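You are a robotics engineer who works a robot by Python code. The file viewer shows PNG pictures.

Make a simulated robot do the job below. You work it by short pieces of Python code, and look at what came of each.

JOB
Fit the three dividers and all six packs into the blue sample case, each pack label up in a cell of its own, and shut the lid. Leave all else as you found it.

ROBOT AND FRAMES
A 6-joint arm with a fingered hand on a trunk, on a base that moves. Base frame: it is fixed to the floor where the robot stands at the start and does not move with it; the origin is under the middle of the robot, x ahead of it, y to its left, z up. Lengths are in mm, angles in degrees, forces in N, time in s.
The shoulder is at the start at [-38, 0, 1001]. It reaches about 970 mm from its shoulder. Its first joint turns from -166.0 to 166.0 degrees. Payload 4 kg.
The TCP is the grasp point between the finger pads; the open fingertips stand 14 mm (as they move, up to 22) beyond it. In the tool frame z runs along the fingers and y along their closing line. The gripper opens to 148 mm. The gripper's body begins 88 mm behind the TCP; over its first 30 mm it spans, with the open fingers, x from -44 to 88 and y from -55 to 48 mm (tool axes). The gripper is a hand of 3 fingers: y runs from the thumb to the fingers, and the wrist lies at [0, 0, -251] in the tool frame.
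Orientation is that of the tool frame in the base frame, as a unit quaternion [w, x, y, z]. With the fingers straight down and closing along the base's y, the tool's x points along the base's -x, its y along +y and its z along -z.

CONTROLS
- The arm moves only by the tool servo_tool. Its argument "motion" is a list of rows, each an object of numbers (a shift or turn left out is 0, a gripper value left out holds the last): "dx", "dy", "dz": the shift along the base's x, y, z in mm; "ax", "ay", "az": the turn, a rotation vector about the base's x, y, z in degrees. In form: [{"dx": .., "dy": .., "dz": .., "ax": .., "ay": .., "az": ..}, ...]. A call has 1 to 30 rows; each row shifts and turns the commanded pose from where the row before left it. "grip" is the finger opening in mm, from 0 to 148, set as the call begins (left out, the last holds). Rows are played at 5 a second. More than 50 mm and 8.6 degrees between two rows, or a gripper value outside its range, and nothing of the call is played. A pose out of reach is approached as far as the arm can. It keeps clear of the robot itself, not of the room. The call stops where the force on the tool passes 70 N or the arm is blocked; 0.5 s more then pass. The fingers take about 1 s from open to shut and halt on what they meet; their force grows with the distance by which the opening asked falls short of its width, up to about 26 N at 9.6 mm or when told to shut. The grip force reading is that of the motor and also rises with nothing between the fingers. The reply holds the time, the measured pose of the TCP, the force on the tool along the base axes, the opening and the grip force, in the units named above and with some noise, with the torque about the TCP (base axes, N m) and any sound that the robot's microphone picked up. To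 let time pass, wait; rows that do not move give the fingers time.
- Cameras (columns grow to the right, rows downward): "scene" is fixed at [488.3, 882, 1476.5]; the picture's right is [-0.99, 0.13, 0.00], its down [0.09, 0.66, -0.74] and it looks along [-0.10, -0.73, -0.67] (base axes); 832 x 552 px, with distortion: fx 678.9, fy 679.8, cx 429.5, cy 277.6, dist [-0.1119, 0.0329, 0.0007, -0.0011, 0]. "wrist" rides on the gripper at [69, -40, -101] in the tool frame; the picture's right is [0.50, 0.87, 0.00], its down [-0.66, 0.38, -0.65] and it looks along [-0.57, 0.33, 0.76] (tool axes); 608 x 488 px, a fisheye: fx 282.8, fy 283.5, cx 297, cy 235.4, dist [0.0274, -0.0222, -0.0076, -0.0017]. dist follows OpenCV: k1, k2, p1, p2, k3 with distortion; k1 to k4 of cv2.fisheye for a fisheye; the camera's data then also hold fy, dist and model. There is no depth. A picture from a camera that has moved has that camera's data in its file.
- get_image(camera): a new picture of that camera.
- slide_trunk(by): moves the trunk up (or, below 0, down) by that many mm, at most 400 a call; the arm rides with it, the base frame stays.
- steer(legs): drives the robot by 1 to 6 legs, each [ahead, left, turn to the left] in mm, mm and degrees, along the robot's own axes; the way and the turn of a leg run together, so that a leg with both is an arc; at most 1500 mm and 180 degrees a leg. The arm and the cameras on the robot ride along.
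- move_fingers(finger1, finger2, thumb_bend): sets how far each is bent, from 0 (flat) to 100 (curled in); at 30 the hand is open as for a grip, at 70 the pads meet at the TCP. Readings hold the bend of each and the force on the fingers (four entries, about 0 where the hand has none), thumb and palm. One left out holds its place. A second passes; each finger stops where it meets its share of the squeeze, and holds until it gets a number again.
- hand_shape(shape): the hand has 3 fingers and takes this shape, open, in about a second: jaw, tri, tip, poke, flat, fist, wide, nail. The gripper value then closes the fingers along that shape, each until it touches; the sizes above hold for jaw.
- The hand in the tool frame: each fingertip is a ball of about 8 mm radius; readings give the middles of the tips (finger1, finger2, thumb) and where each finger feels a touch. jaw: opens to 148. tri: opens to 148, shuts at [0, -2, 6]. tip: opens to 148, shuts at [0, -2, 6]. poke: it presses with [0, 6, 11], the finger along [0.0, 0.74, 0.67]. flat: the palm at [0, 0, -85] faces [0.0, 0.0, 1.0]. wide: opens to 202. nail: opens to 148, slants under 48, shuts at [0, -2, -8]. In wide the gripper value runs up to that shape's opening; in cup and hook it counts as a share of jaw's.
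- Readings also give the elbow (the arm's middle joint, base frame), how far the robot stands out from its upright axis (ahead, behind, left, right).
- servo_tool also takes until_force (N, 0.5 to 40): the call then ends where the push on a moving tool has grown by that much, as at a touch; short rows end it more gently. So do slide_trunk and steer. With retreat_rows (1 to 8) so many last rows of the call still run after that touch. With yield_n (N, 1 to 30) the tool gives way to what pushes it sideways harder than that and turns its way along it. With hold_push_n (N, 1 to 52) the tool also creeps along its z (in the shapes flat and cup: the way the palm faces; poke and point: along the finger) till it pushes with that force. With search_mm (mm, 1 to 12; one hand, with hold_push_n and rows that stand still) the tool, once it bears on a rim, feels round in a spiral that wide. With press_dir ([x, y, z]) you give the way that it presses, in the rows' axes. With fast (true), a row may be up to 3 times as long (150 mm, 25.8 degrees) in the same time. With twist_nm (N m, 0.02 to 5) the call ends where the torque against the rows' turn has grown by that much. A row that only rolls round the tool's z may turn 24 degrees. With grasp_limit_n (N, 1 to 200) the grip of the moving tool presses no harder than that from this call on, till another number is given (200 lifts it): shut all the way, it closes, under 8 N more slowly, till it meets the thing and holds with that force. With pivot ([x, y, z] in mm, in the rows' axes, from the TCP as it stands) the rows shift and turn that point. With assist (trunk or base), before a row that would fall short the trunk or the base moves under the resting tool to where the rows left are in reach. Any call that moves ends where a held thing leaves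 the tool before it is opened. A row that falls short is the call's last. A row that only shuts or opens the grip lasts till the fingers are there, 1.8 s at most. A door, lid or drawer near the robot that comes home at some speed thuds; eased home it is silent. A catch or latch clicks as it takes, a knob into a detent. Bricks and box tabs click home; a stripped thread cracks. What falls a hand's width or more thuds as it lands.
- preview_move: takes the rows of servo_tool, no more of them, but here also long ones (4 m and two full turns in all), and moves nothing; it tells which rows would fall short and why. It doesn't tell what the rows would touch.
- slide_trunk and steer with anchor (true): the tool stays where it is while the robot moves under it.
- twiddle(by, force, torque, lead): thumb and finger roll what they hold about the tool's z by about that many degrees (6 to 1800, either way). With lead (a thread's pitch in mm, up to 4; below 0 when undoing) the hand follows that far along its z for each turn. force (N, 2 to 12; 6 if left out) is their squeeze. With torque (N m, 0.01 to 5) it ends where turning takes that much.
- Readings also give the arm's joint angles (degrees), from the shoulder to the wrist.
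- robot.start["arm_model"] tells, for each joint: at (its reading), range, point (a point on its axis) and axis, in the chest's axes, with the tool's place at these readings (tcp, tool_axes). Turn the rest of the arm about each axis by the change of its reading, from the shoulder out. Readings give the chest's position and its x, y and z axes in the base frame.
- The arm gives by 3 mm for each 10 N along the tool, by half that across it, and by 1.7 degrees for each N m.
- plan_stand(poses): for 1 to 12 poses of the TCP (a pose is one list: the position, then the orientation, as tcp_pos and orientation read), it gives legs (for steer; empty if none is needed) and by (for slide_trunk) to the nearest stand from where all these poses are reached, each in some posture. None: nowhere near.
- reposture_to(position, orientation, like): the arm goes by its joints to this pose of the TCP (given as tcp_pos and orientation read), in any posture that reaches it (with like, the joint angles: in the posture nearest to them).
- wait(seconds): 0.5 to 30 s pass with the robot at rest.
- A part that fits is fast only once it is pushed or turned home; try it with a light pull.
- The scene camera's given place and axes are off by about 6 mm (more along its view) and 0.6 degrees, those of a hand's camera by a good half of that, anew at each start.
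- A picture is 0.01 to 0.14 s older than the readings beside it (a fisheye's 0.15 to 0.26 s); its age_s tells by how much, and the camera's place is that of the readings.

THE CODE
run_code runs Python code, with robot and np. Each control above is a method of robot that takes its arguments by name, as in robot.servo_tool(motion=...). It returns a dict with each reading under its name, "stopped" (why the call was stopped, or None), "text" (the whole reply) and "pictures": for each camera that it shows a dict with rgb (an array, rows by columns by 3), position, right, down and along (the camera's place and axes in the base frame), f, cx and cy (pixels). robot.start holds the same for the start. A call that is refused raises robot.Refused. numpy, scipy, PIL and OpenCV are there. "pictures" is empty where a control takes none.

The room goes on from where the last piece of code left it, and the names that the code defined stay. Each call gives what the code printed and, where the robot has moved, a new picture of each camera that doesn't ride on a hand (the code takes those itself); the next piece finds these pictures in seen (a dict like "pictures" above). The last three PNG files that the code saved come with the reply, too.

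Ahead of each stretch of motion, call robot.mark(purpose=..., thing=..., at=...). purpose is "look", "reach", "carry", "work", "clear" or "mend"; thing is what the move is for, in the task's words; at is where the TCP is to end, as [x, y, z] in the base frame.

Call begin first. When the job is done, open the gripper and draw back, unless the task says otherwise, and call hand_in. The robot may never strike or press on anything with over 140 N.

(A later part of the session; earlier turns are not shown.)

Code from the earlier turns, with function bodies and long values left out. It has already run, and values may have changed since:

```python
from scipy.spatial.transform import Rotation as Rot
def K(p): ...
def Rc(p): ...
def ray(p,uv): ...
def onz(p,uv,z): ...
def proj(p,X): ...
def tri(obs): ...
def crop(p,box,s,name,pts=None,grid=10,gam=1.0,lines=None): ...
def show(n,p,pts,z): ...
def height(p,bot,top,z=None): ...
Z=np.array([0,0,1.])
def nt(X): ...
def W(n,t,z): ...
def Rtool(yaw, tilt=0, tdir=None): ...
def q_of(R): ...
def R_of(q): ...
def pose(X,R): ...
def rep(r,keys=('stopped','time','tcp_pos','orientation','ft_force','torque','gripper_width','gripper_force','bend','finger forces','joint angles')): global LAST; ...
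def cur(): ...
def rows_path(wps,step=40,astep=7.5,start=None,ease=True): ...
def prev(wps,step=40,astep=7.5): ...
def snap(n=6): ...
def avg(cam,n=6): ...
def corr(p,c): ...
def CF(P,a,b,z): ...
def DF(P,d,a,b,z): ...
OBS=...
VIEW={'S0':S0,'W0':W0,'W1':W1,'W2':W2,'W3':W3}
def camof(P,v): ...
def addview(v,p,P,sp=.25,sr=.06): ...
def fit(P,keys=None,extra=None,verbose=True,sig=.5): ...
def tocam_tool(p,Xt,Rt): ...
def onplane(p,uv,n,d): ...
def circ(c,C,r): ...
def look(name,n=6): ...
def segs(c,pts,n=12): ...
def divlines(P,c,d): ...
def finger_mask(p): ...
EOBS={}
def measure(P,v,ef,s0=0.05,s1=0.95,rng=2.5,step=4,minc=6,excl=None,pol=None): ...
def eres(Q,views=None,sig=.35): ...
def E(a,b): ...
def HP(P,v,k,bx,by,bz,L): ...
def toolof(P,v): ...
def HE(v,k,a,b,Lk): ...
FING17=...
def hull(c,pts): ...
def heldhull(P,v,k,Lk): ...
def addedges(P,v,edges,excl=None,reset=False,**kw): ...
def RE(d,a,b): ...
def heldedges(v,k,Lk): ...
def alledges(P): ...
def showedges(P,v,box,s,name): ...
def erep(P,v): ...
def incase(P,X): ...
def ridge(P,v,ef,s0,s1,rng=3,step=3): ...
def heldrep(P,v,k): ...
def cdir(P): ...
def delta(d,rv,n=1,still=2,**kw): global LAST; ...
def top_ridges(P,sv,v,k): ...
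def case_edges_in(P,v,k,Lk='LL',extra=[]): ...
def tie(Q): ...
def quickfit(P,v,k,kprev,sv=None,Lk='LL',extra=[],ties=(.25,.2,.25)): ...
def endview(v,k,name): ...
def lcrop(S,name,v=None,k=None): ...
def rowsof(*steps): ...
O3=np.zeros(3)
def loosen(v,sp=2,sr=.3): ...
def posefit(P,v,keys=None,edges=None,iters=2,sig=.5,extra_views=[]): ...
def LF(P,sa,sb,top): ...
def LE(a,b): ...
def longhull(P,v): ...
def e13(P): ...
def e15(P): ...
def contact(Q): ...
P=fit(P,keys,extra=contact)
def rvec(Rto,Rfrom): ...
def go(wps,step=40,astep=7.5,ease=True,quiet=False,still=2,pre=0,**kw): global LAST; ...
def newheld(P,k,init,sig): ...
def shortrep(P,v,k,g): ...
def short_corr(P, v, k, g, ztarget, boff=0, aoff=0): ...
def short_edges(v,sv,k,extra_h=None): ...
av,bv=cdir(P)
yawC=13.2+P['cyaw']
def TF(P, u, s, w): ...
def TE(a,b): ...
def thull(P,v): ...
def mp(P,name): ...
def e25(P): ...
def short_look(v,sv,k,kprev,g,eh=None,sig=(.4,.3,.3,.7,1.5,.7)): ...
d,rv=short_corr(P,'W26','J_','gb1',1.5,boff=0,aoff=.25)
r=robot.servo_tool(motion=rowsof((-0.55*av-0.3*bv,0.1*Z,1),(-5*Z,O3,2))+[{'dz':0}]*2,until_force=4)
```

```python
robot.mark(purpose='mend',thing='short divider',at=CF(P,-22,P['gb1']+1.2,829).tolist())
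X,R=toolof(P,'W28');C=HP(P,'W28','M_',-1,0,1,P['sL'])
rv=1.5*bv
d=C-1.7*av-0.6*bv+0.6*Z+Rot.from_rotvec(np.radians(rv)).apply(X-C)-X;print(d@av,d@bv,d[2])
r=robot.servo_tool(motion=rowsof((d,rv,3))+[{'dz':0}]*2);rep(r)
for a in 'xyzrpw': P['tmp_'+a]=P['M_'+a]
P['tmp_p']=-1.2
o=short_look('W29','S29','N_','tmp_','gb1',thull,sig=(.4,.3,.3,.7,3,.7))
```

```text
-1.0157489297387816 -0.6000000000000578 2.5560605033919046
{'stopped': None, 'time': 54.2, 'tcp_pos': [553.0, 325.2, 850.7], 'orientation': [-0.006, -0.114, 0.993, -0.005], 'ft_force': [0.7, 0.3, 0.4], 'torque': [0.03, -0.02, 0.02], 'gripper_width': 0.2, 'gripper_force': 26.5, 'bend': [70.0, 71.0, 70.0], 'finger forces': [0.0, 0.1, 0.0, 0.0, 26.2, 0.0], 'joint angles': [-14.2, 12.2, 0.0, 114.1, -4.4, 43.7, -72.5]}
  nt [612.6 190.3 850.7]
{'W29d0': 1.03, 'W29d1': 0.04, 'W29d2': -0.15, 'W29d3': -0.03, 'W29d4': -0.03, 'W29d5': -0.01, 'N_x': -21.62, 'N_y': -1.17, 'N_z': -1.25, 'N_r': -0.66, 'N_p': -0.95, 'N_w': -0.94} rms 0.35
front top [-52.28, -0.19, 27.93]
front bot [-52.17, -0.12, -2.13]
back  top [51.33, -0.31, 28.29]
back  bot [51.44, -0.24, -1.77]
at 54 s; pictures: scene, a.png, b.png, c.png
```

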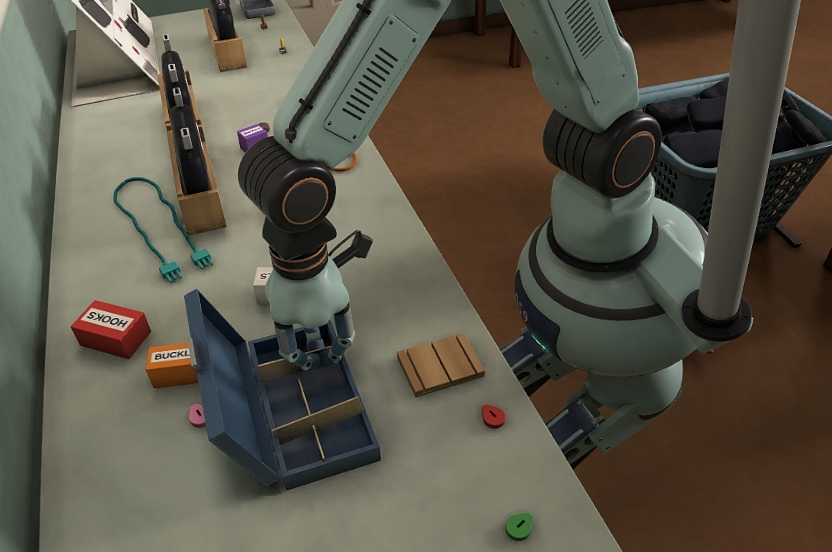

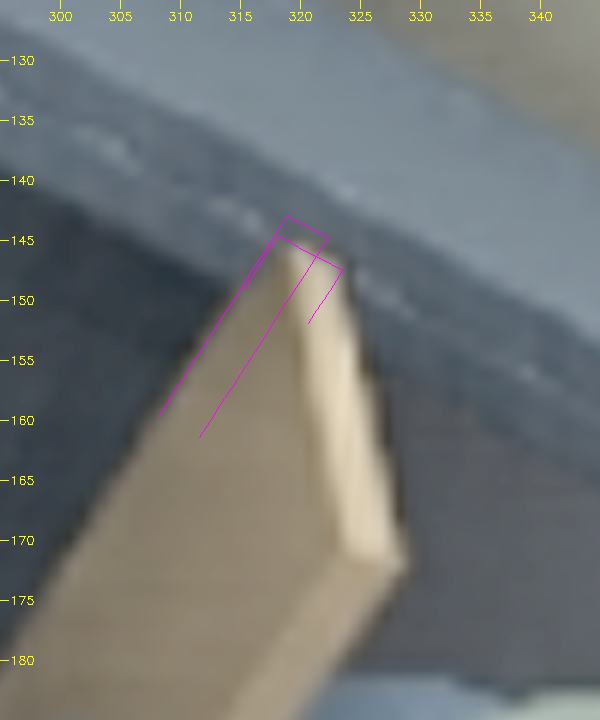

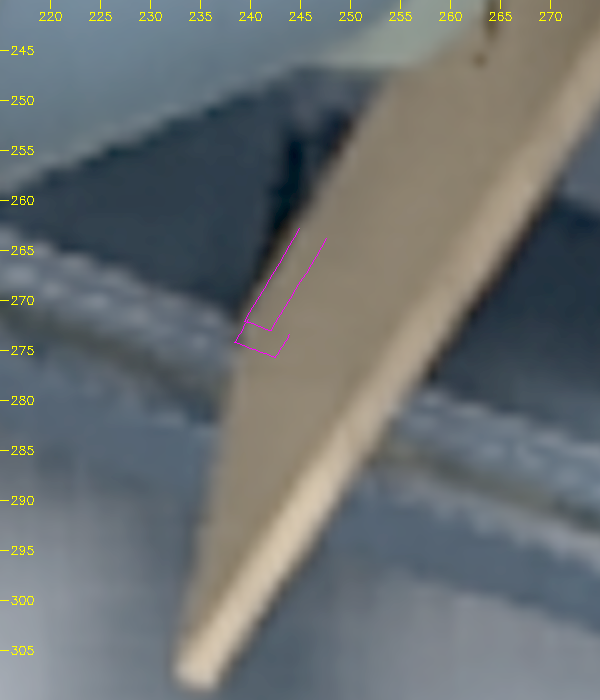

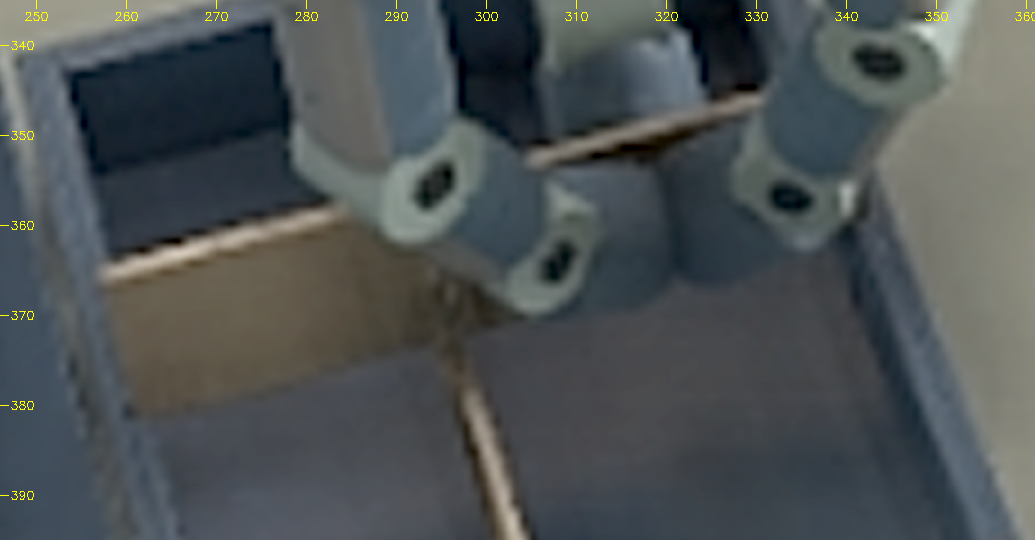

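```python
robot.mark(purpose='carry',thing='short divider',at=CF(P,-22,P['gb1']+1.2,828.5).tolist())
r=robot.servo_tool(motion=rowsof((0.3*av-5*Z,O3,2),(-18*Z,O3,5))+[{'dz':0}]*2,until_force=5);rep(r)
o=short_look('W30','S30','O_','N_','gb1',thull,sig=(.4,.3,.3,.7,2,.7))
```

```text
{'stopped': None, 'time': 56.2, 'tcp_pos': [553.8, 326.4, 829.3], 'orientation': [-0.006, -0.114, 0.993, -0.005], 'ft_force': [0.5, 0.2, 3.1], 'torque': [0.02, 0.03, 0.0], 'gripper_width': 0.2, 'gripper_force': 25.8, 'bend': [70.0, 71.0, 70.0], 'finger forces': [0.0, 0.0, 0.0, 0.0, 26.9, 0.1], 'joint angles': [-14.1, 14.6, 0.0, 114.8, -4.6, 40.6, -72.2]}
  nt [613.7 191.3 829.3]
{'W30d0': 0.5, 'W30d1': -0.36, 'W30d2': -0.66, 'W30d3': -0.08, 'W30d4': -0.18, 'W30d5': 0.02, 'O_x': -21.77, 'O_y': -1.05, 'O_z': -1.15, 'O_r': -0.49, 'O_p': -0.44, 'O_w': -0.97} rms 0.57
front top [-51.69, 0.47, 6.68]
front bot [-51.8, 0.44, -23.39]
back  top [51.92, 0.36, 6.31]
back  bot [51.81, 0.32, -23.76]
at 56 s; pictures: scene, a.png, b.png, c.png
```

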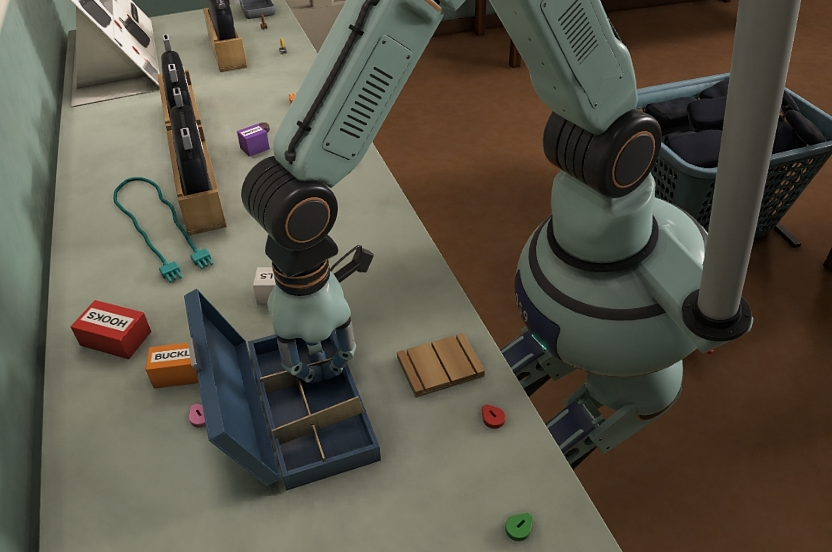

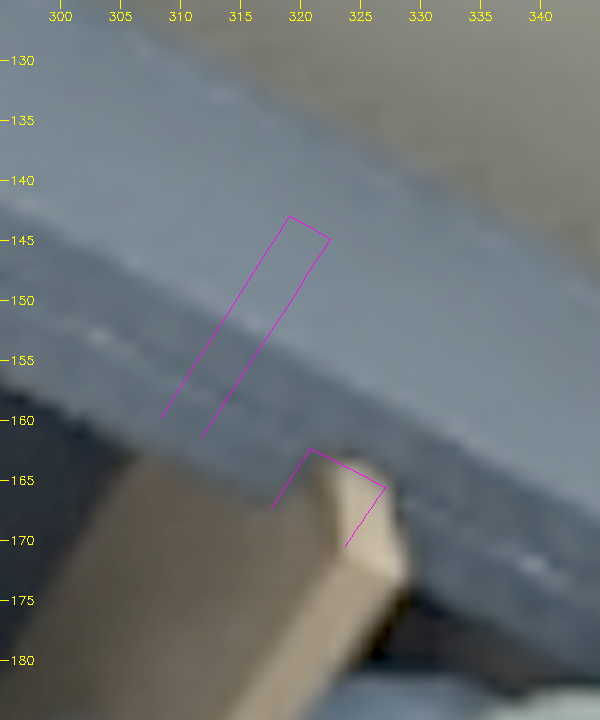

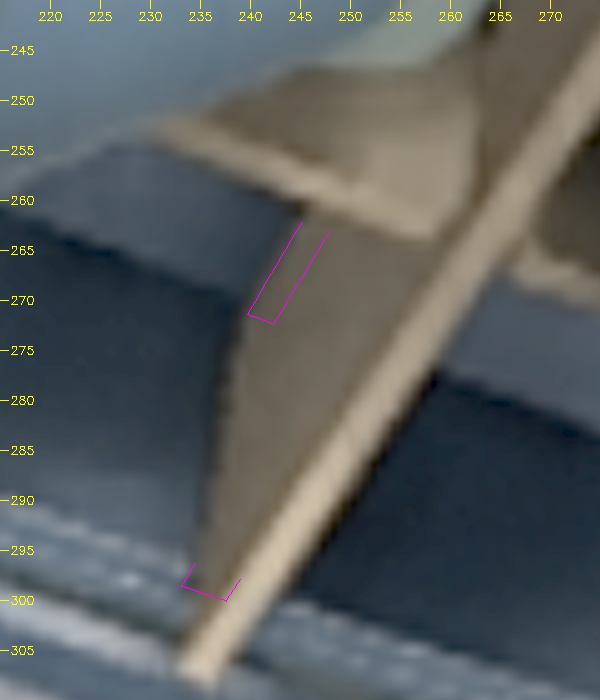

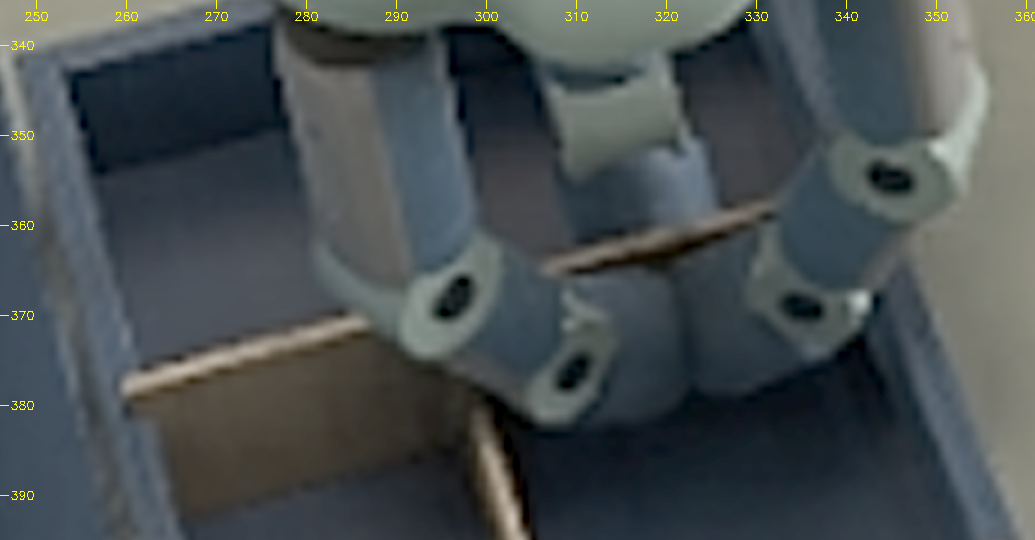

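```python
robot.mark(purpose='clear',thing='short divider',at=(cur()[0]+[0,0,25]).tolist())
r=robot.servo_tool(motion=rowsof((O3,O3,2),(2.6*bv+1*Z,O3,2))+[{'dz':0}],grip=16);rep(r);print(r['fingertips'],r.get('touch'))
W31=look('W31');crop(W31,(200,120,420,320),5,'a.png',gam=.6)
```

```text
{'stopped': None, 'time': 58.3, 'tcp_pos': [549.8, 326.7, 829.8], 'orientation': [-0.007, -0.115, 0.993, -0.004], 'ft_force': [-7.8, -4.4, 5.2], 'torque': [0.08, -0.01, 0.08], 'gripper_width': 13.7, 'gripper_force': 0.0, 'bend': [68.0, 68.0, 66.0], 'finger forces': [6.5, 13.2, 0.0, 0.0, 0.0, 0.0], 'joint angles': [-14.3, 14.3, 0.0, 115.2, -4.5, 40.6, -72.2]}
  nt [609.9 192.5 829.8]
[[10.4, 7.7, 4.6], [-11.0, 7.2, 5.0], [0.3, -15.7, 6.6]] [[25.3, 11.8, 0.5], [-33.0, 15.6, -4.6], None]
at 58 s; pictures: scene, a.png
```

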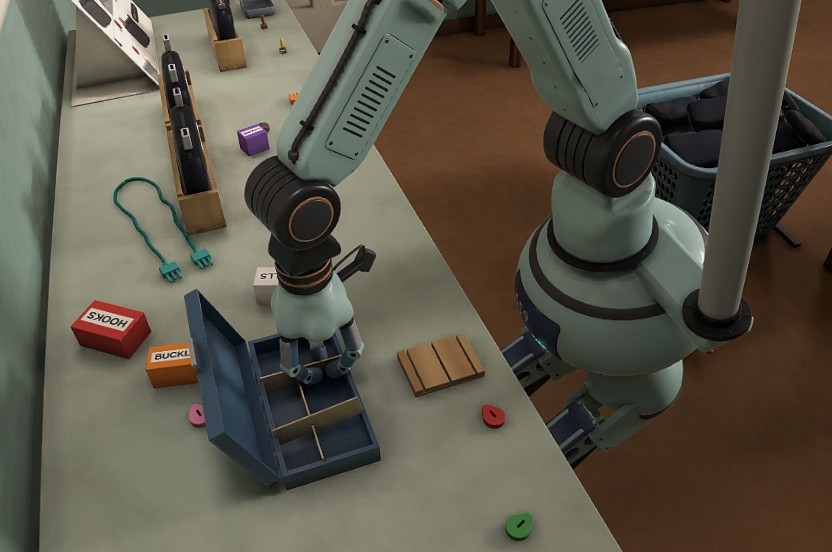

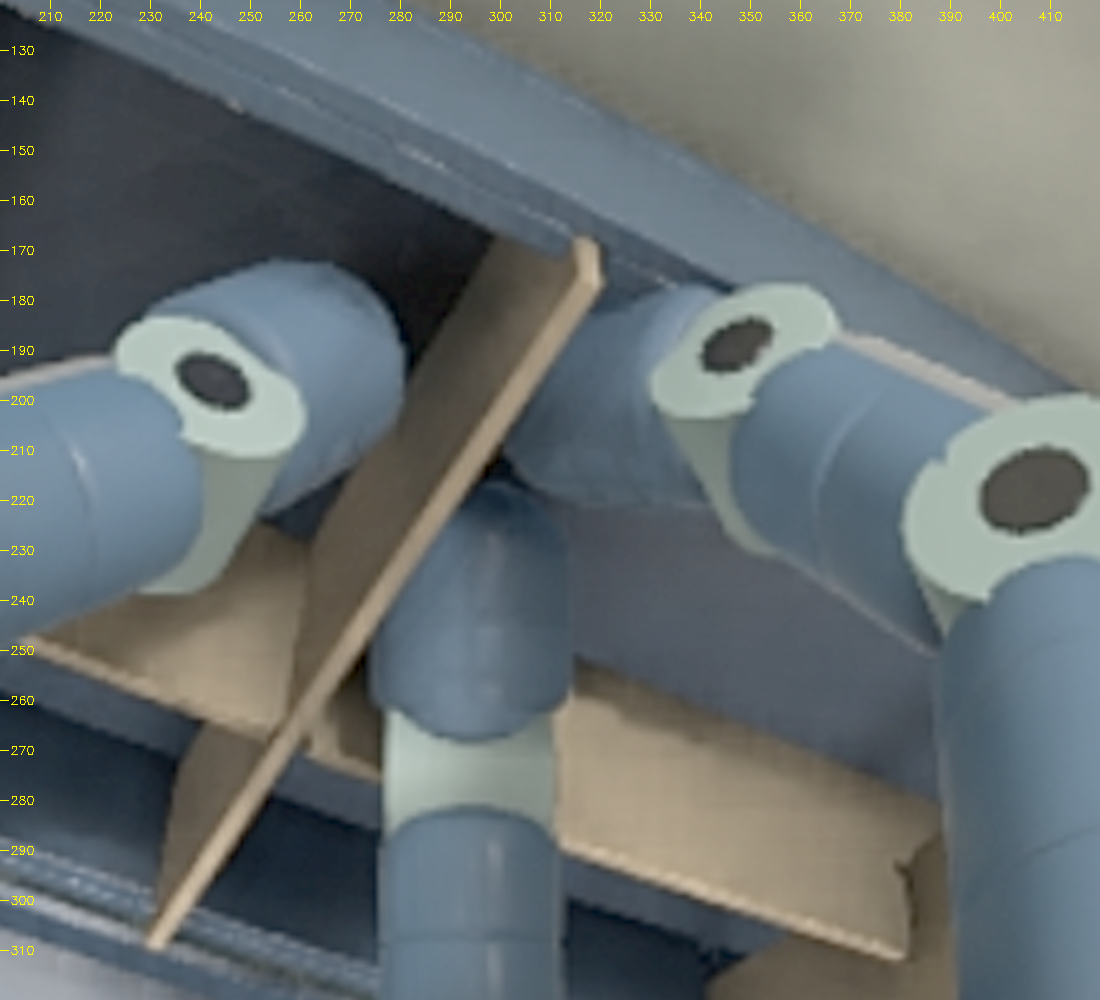

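```python
r=robot.servo_tool(motion=rowsof((8*Z,O3,2),(14*Z,O3,1)));rep(r)
Rt2=Rot.from_rotvec(np.radians(P['Tp'])*bv).as_matrix()@Rtool(yawC+90+.3)
top=TF(P,.285,0,0)
G=top+Rt2@np.array([0,2.9,-0.5]);print(incase(P,G))
robot.mark(purpose='mend',thing='short divider',at=G.tolist())
X,R=cur()
r=go([(X+[0,0,18]+15*bv,R),(G+[0,0,26]-20*bv,Rt2),(G-Rt2[:,2]*18,Rt2)],step=30,grip=18)
W32=look('W32');S32=avg('scene');VIEW['S32']=S32;loosen('W32',1,.15)
c=camof(P,'W32')
crop(W32,(40,10,420,330),3.3,'a.png',gam=.65,lines=[segs(c,[TF(P,*q) for q in[(0,0,1),(0,0,0),(1,0,0),(1,0,1)]])])
crop(S32,(240,310,390,490),6,'c.png',gam=.7)
```

```text
{'stopped': None, 'time': 59.4, 'tcp_pos': [553.0, 329.8, 851.0], 'orientation': [-0.006, -0.115, 0.993, -0.005], 'ft_force': [-1.7, -1.7, 1.7], 'torque': [-0.02, 0.01, -0.01], 'gripper_width': 19.0, 'gripper_force': 0.1, 'bend': [62.0, 59.0, 66.0], 'finger forces': [0.0, 2.7, 0.0, 0.0, 0.0, 0.0], 'joint angles': [-14.6, 12.3, 0.0, 114.0, -4.4, 43.8, -72.1]}
  nt [613.7 194.8 851. ]
[-18.8  54.9 850.4]
{'stopped': None, 'time': 61.0, 'tcp_pos': [537.8, 411.8, 869.2], 'orientation': [-0.076, -0.121, 0.99, -0.009], 'ft_force': [-0.5, -0.1, -0.3], 'torque': [0.03, -0.01, -0.01], 'gripper_width': 16.4, 'gripper_force': 0.0, 'bend': [65.0, 65.0, 65.0], 'finger forces': [0.0, 0.0, 0.0, 0.0, 0.1, 0.0], 'joint angles': [-23.0, 19.0, 0.0, 100.2, -1.2, 58.5, -67.0]}
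  nt [617.6 278.1 869.2]
  rows 7 err [-0.5 -0.3  1. ] [-0.   0.  -0.3]
at 61 s; pictures: scene, a.png, c.png
```

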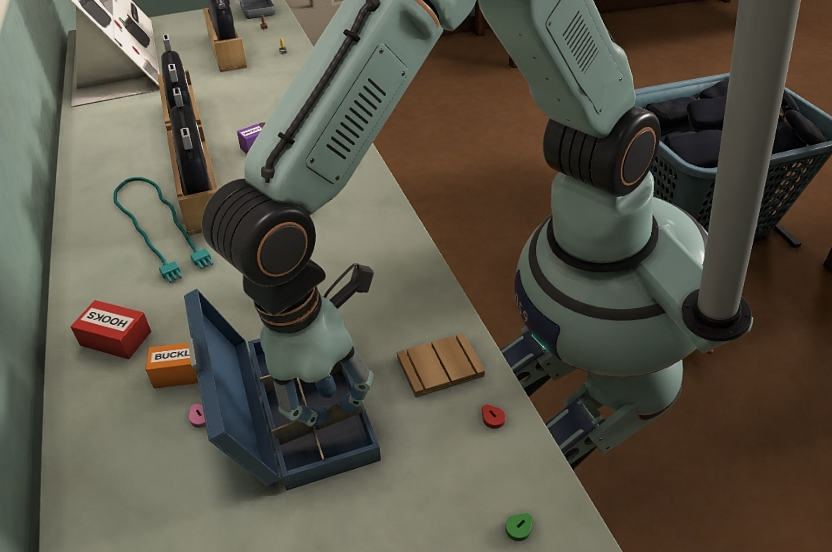

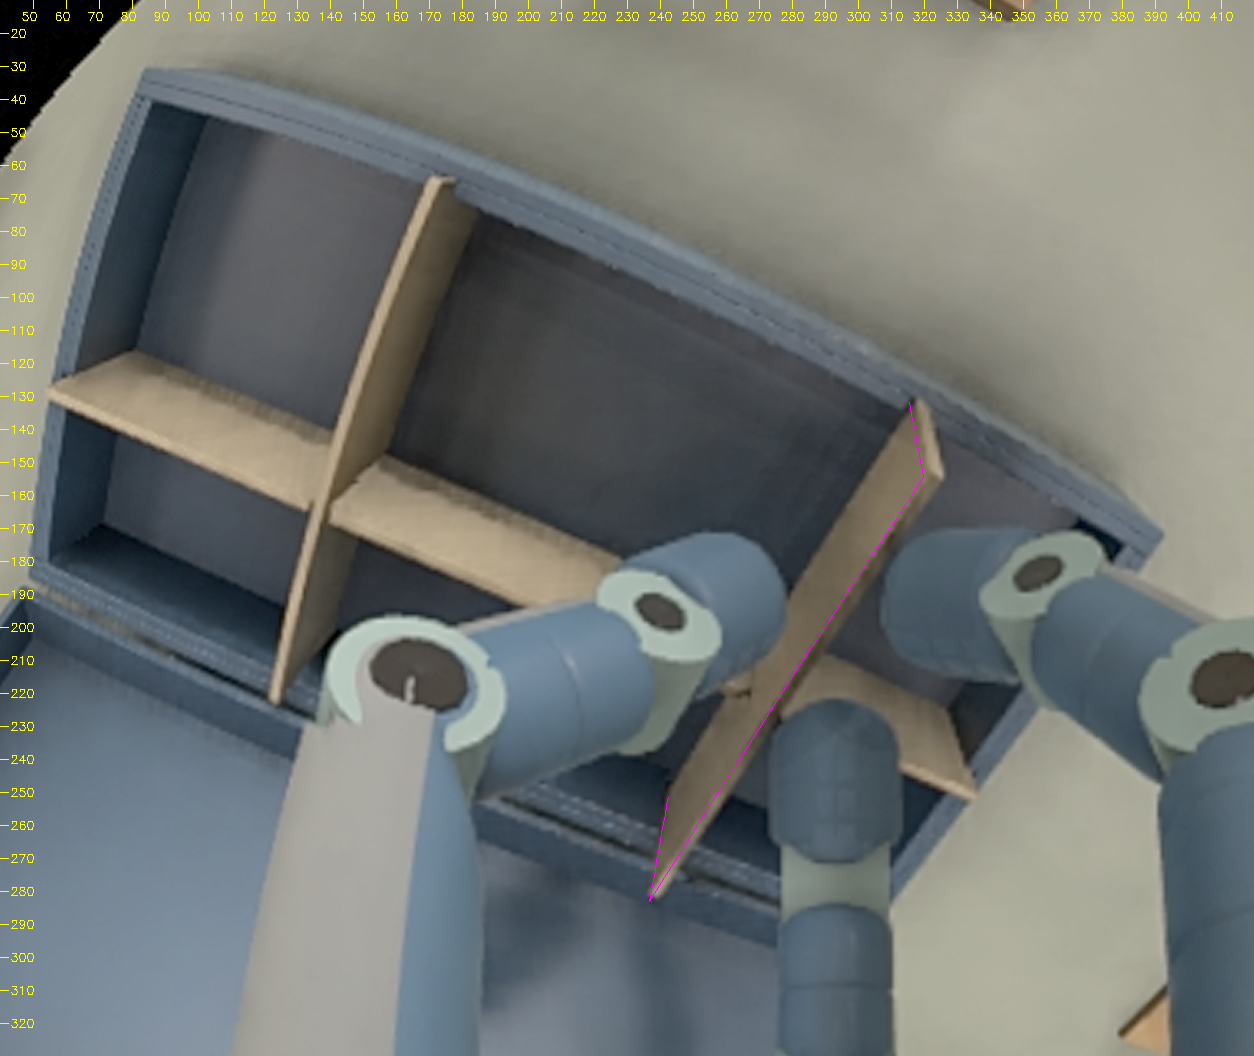

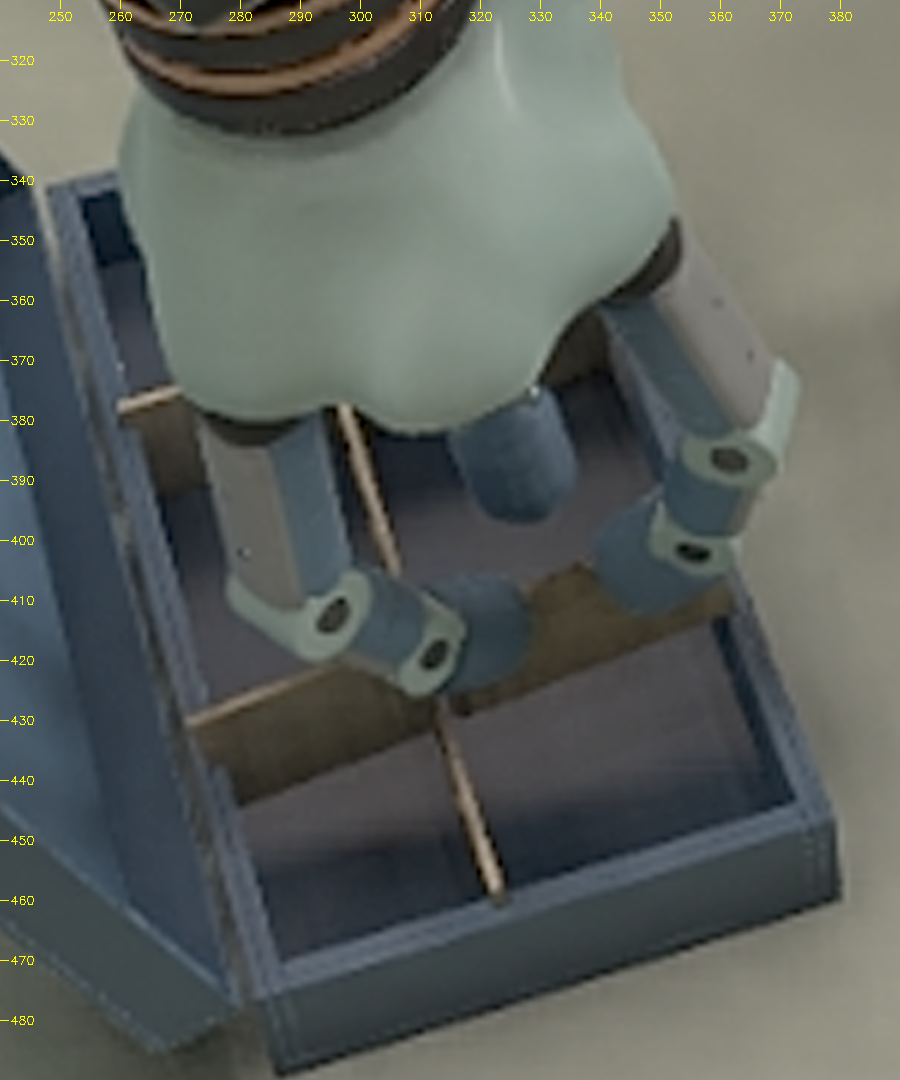

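```python
def SF(P,g,sa,sb,top):  # seated short divider
    return CF(P,sa*P['sL']/2,P[g]+sb*P['dth']/2,P['Ez'] if top else P['zf'])
def shull(P,v,g): return hull(camof(P,v),[SF(P,g,a,b,t) for a in(-1,1) for b in(-1,1) for t in(0,1)])
def e32(P):
    v='W32';ex=FING17+[thull(P,v),longhull(P,v),shull(P,v,'gb1')]
    addedges(P,v,[E('ot_FR','ot_BR'),E('it_FR','it_BR'),E('ib_FR','ib_BR'),E('ot_FL','ot_BL'),E('it_FL','it_BL')],ex,reset=True,rng=2)
    addedges(P,v,[E('it_FR','it_FL')],ex,rng=2.2,minc=3.5)
    addedges(P,v,[LE((1,-1,1),(1,1,1))],FING17+[thull(P,v),shull(P,v,'gb1')],rng=2)
    addedges(P,v,[TE((0,1,0),(1,1,0)),TE((0,-1,1),(1,-1,1)),(TE((0,1,0),(0,1,1)),.1,.9),(TE((1,-1,0),(1,-1,1)),.05,.4)],FING17,rng=1.5)
    EOBS['S32']=[];addedges(P,'S32',[(TE((0,1,1),(1,1,1)),.08,.45),(TE((0,1,1),(1,1,1)),.65,.92)],rng=1.5,minc=4);EOBS['S32'].append(ridge(P,'S32',TE((0,0,0),(1,0,0)),.78,.95,rng=2.5))
OBS['W32']={'T:(0,1,0)':(325.7,154),'T:(1,0,0)':(238.3,281),'T:(0,0,1)':(318.5,131.5),'ot_FL':(392.3,172),'it_FR':(85.5,40)}
OBS['S32']={'T:(1,0,0)':(271.7,430)}
posefit(P,'W32',keys=['Ta','Tb','Tz','Tp','Tw','Tr'],edges=e32,iters=3,extra_views=['S32']);erep(P,'W32')
for u in(0,1):
    for w in(0,1): print('T',u,w,(incase(P,TF(P,u,0,w))-[0,P['gb2'],P['zr']]).round(2).tolist())
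X,R=toolof(P,'W32');print(X,W32['tcp'])
for u in(0,.285,1): print(R.T@(TF(P,u,0,0)-X))
crop(W32,(295,115,345,165),18,'a.png',gam=.55,grid=5)
```

```text
{'W32d0': -1.68, 'W32d1': 0.55, 'W32d2': 0.03, 'W32d3': 0.0, 'W32d4': 0.02, 'W32d5': 0.07, 'Ta': -48.02, 'Tb': 0.02, 'Tz': 29.6, 'Tp': 8.61, 'Tw': -0.02, 'Tr': 0.07} rms 0.45
   W32 ot_FR-ot_BR 33 0.03 +- 0.07
   W32 it_FR-it_BR 29 0.10 +- 0.08
   W32 ib_FR-ib_BR 2 0.11 +- 0.05
   W32 ot_FL-ot_BL 13 -0.03 +- 0.04
   W32 it_FL-it_BL 8 -0.03 +- 0.06
   W32 it_FR-it_FL 64 0.43 +- 0.40
   W32 LE(1, -1, 1)(1, 1, 1) 31 -0.30 +- 0.24
   W32 TE(0, 1, 0)(1, 1, 0) 18 -0.03 +- 0.13
   W32 TE(0, -1, 1)(1, -1, 1) 17 0.05 +- 0.07
   W32 TE(0, 1, 0)(0, 1, 1) 5 0.07 +- 0.07
   W32 TE(1, -1, 0)(1, -1, 1) 2 -0.30 +- 0.32
T 0 0 [-48.02, 0.02, 29.6]
T 0 1 [-52.52, 0.06, -0.13]
T 1 0 [54.42, -0.01, 14.09]
T 1 1 [49.92, 0.02, -15.64]
[539.  409.9 869.2] [537.8 411.8 869.2]
[29.4 -0.4 20.4]
[-0.2 -0.4 20.4]
[-74.3  -0.5  20.2]
at 61 s; pictures: a.png
```

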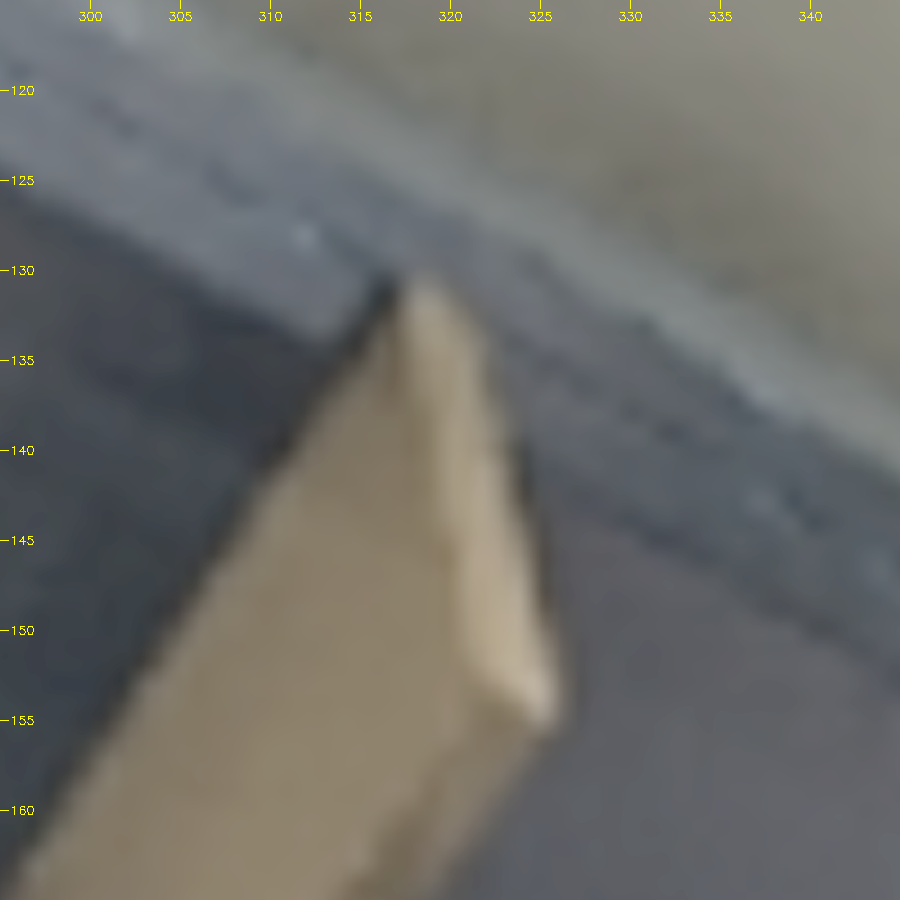

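```python
d=R@np.array([0,2.1,20.0])
r=robot.servo_tool(motion=rowsof((R@np.array([0,2.1,4.0]),O3,1),(R@np.array([0,0,16.0]),O3,2)),until_force=5);rep(r)
if r['stopped'] is None:
    r=robot.servo_tool(motion=[{'dz':0}]*3,grip=0);rep(r);print(r['fingertips'],r.get('touch'))
for a,m in zip('xyzrpw',(-22.4,-2,.3,0,0,0)): P['tmp_'+a]=m
s1h=lambda P,v:shull(P,v,'gb1')
o=short_look('W33','S33','Q_','tmp_','gb2',s1h,sig=(1.5,1,1.5,1,2,1))
```

```text
{'stopped': None, 'time': 62.2, 'tcp_pos': [534.4, 411.3, 849.2], 'orientation': [-0.076, -0.122, 0.99, -0.008], 'ft_force': [0.5, 1.0, -0.3], 'torque': [0.0, -0.01, -0.02], 'gripper_width': 16.4, 'gripper_force': 0.1, 'bend': [65.0, 65.0, 65.0], 'finger forces': [0.1, 0.1, 0.0, 0.0, 0.0, 0.1], 'joint angles': [-23.1, 20.4, 0.0, 101.6, -1.2, 55.6, -66.9]}
  nt [614.2 278.4 849.2]
{'stopped': None, 'time': 63.7, 'tcp_pos': [534.3, 411.2, 849.4], 'orientation': [-0.076, -0.121, 0.99, -0.008], 'ft_force': [-0.7, 0.1, 0.6], 'torque': [-0.01, -0.01, 0.01], 'gripper_width': 0.1, 'gripper_force': 25.9, 'bend': [71.0, 71.0, 70.0], 'finger forces': [0.0, 0.1, 0.0, 0.1, 24.9, 0.1], 'joint angles': [-23.1, 20.4, 0.0, 101.6, -1.3, 55.7, -66.9]}
  nt [614.1 278.3 849.4]
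[[4.6, 4.1, 5.3], [-5.3, 4.4, 5.5], [0.7, -7.6, 6.4]] [None, None, [-0.1, -2.9, 5.7]]
{'W33d0': -0.37, 'W33d1': -0.24, 'W33d2': 0.27, 'W33d3': 0.0, 'W33d4': -0.0, 'W33d5': -0.11, 'Q_x': -22.32, 'Q_y': -2.25, 'Q_z': -1.1, 'Q_r': -0.84, 'Q_p': 0.5, 'Q_w': 0.19} rms 0.39
front top [-47.64, -0.03, 31.79]
front bot [-52.39, 0.44, 2.11]
back  top [54.67, -0.18, 15.4]
back  bot [49.91, 0.29, -14.29]
at 64 s; pictures: scene, a.png, b.png, c.png
```

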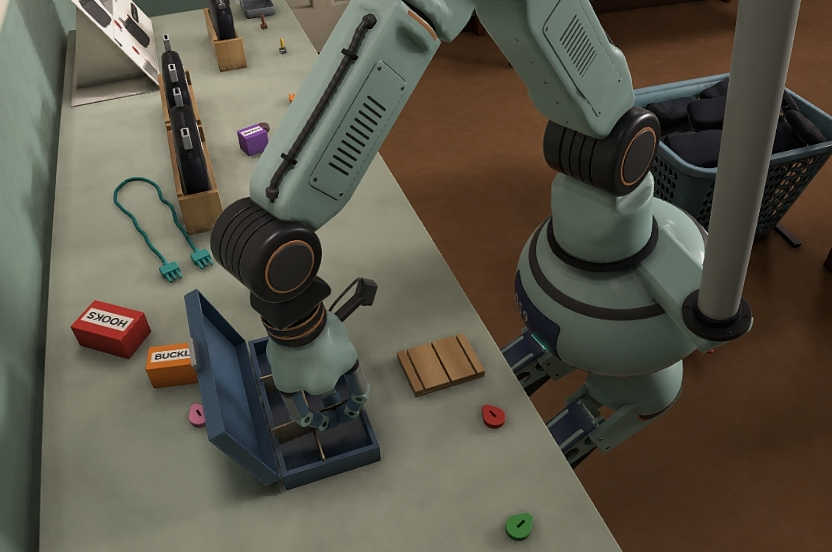

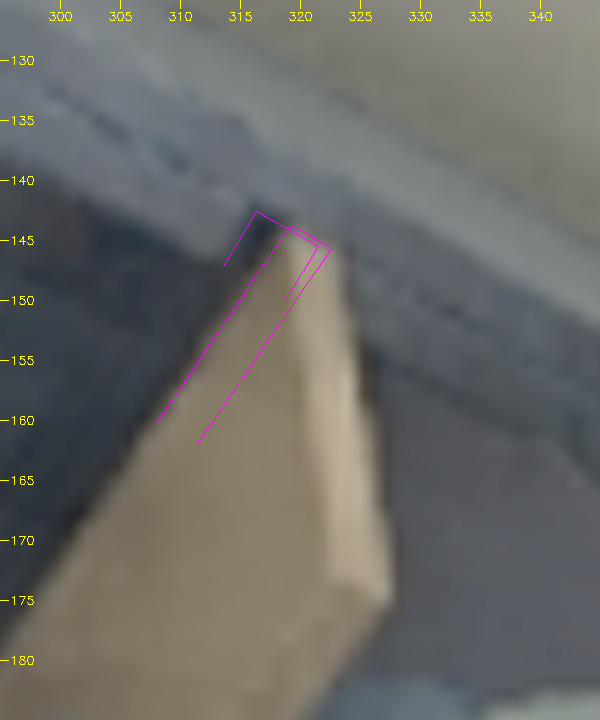

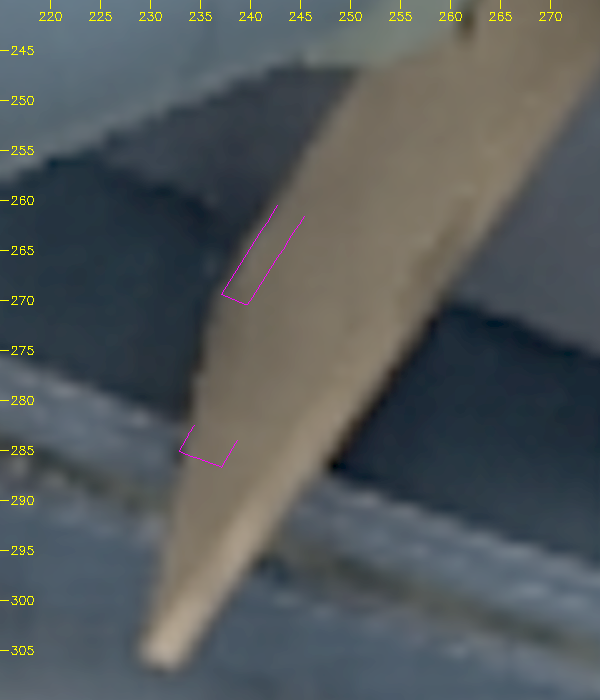

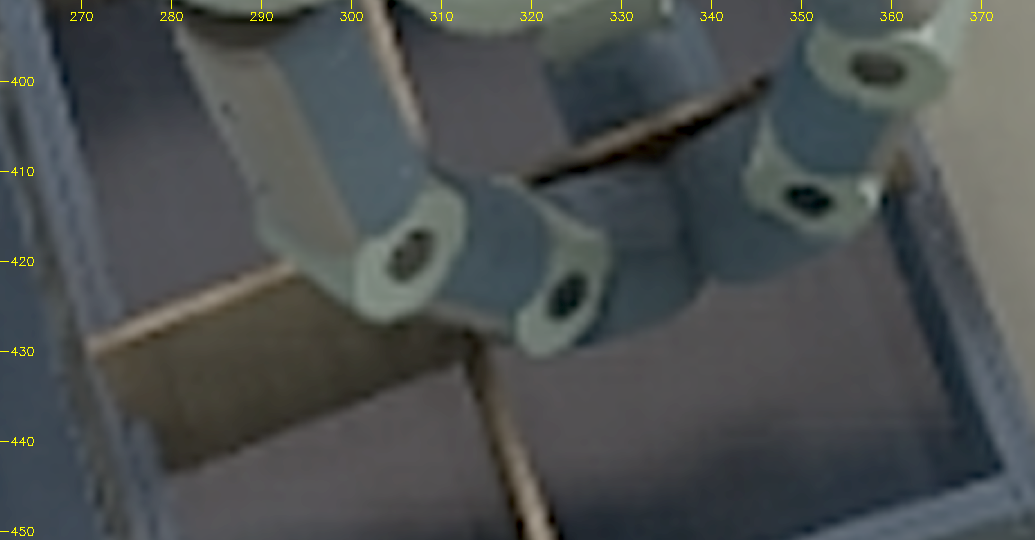

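```python
X,R=toolof(P,'W33');C=HP(P,'W33','Q_',1,0,1,P['sL'])
rv=-6.1*bv-0.8*av
d=C+0.85*av-0.44*bv-1.0*Z+Rot.from_rotvec(np.radians(rv)).apply(X-C)-X;print(d@av,d@bv,d[2])
r=robot.servo_tool(motion=rowsof((d,rv,4))+[{'dz':0}]*2);rep(r)
o=short_look('W34','S34','U_','Q_','gb2',s1h,sig=(.4,.3,.4,.7,2,.7))
```

```text
-1.8625508744480757 -0.08425562302321482 2.417652044784404
{'stopped': None, 'time': 65.0, 'tcp_pos': [533.8, 411.4, 851.6], 'orientation': [-0.025, -0.121, 0.992, -0.006], 'ft_force': [0.0, 0.3, 0.1], 'torque': [-0.02, 0.03, 0.03], 'gripper_width': 0.1, 'gripper_force': 25.9, 'bend': [71.0, 71.0, 70.0], 'finger forces': [0.0, 0.1, 0.0, 0.0, 25.1, 0.0], 'joint angles': [-24.8, 17.2, 0.0, 106.7, -5.4, 48.9, -62.4]}
  nt [613.6 278.6 851.6]
{'W34d0': 0.12, 'W34d1': -0.51, 'W34d2': -0.46, 'W34d3': -0.04, 'W34d4': -0.13, 'W34d5': -0.02, 'U_x': -22.47, 'U_y': -2.5, 'U_z': -0.95, 'U_r': -0.88, 'U_p': 1.25, 'U_w': 0.49} rms 0.37
front top [-50.42, 1.26, 30.74]
front bot [-52.55, 1.38, 0.75]
back  top [52.92, 0.25, 23.39]
back  bot [50.79, 0.37, -6.6]
at 65 s; pictures: scene, a.png, b.png, c.png
```

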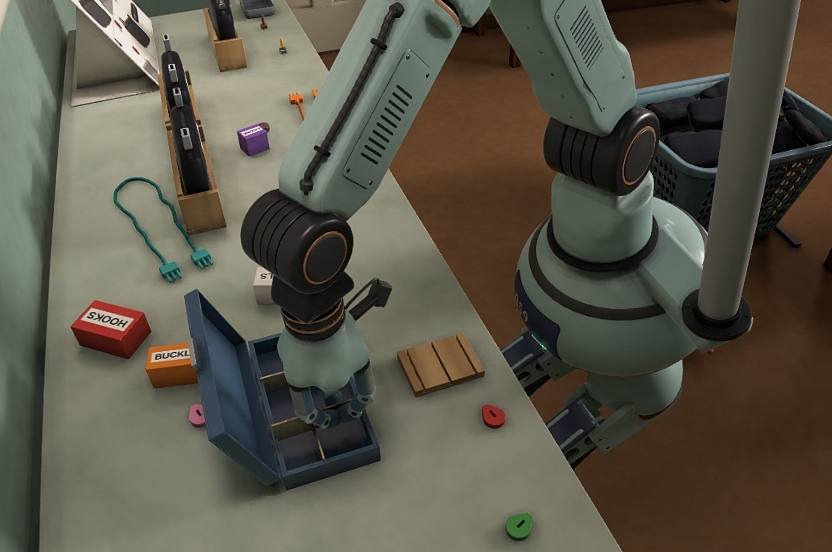

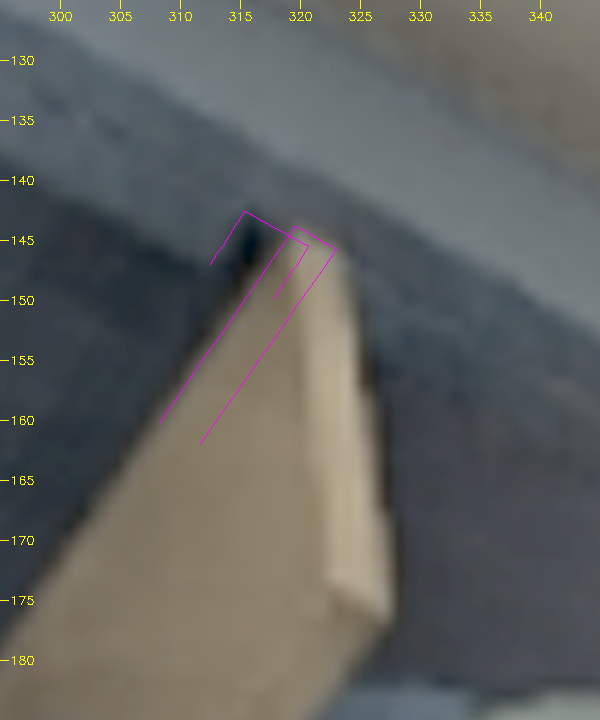

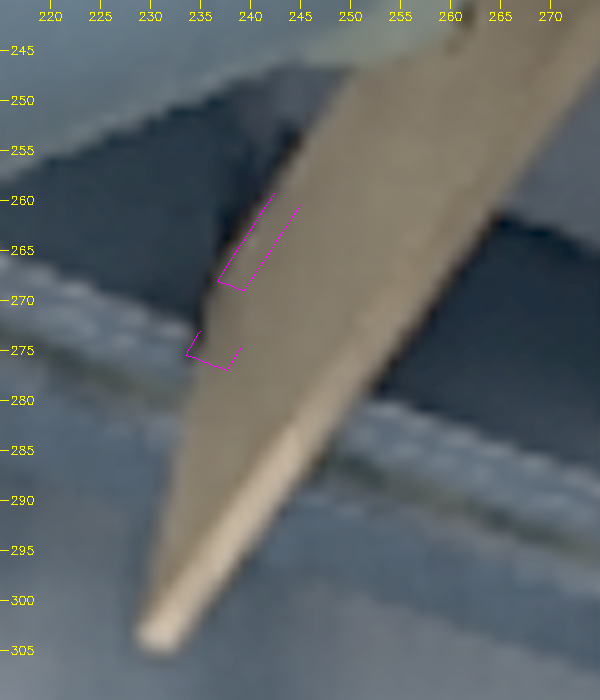

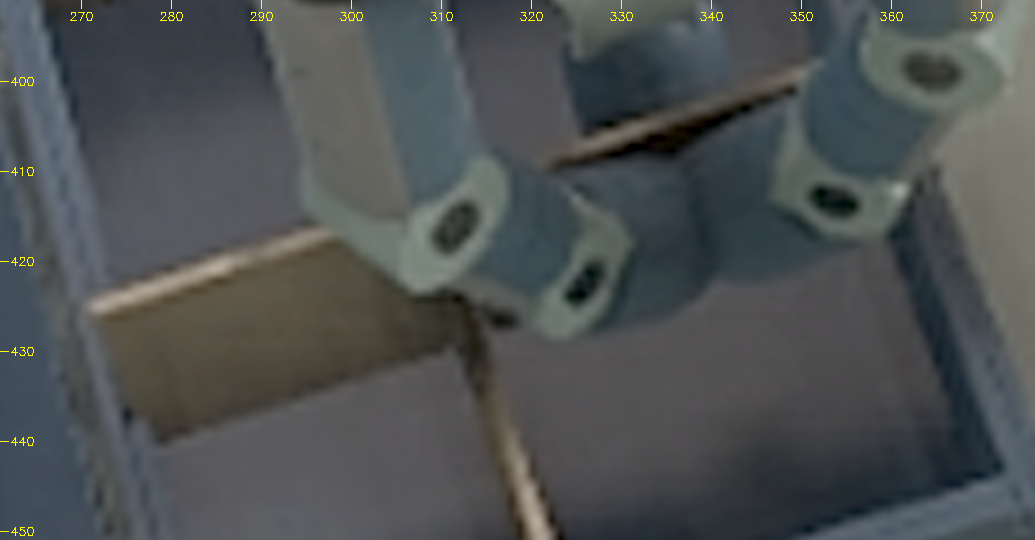

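```python
X,R=toolof(P,'W34');C=HP(P,'W34','U_',1,0,1,P['sL'])
rv=-1.2*bv+0.3*Z
d=C+1.0*av-1.3*bv-0.8*Z+Rot.from_rotvec(np.radians(rv)).apply(X-C)-X;print(d@av,d@bv,d[2])
r=robot.servo_tool(motion=rowsof((d,rv,2))+[{'dz':0}]*2);rep(r)
o=short_look('W35','S35','V_','U_','gb2',s1h,sig=(.4,.3,.4,.7,2,.7))
```

```text
0.42910817625912034 -1.137543247526735 -0.1501729901069666
{'stopped': None, 'time': 65.9, 'tcp_pos': [533.3, 409.4, 851.8], 'orientation': [-0.012, -0.126, 0.992, -0.008], 'ft_force': [-1.0, -0.3, -0.9], 'torque': [0.03, 0.01, 0.02], 'gripper_width': 0.1, 'gripper_force': 26.0, 'bend': [71.0, 71.0, 70.0], 'finger forces': [0.1, 0.0, 0.0, 0.0, 24.9, 0.1], 'joint angles': [-25.1, 16.6, 0.0, 107.8, -6.6, 47.3, -61.7]}
  nt [612.7 276.8 851.8]
{'W35d0': -0.44, 'W35d1': 0.45, 'W35d2': 0.1, 'W35d3': 0.0, 'W35d4': 0.11, 'W35d5': 0.13, 'V_x': -22.37, 'V_y': -2.29, 'V_z': -1.18, 'V_r': -1.06, 'V_p': 0.73, 'V_w': -0.08} rms 0.38
front top [-50.33, -0.77, 29.71]
front bot [-51.51, -0.53, -0.33]
back  top [53.2, 0.12, 25.67]
back  bot [52.02, 0.36, -4.38]
at 66 s; pictures: scene, a.png, b.png, c.png
```

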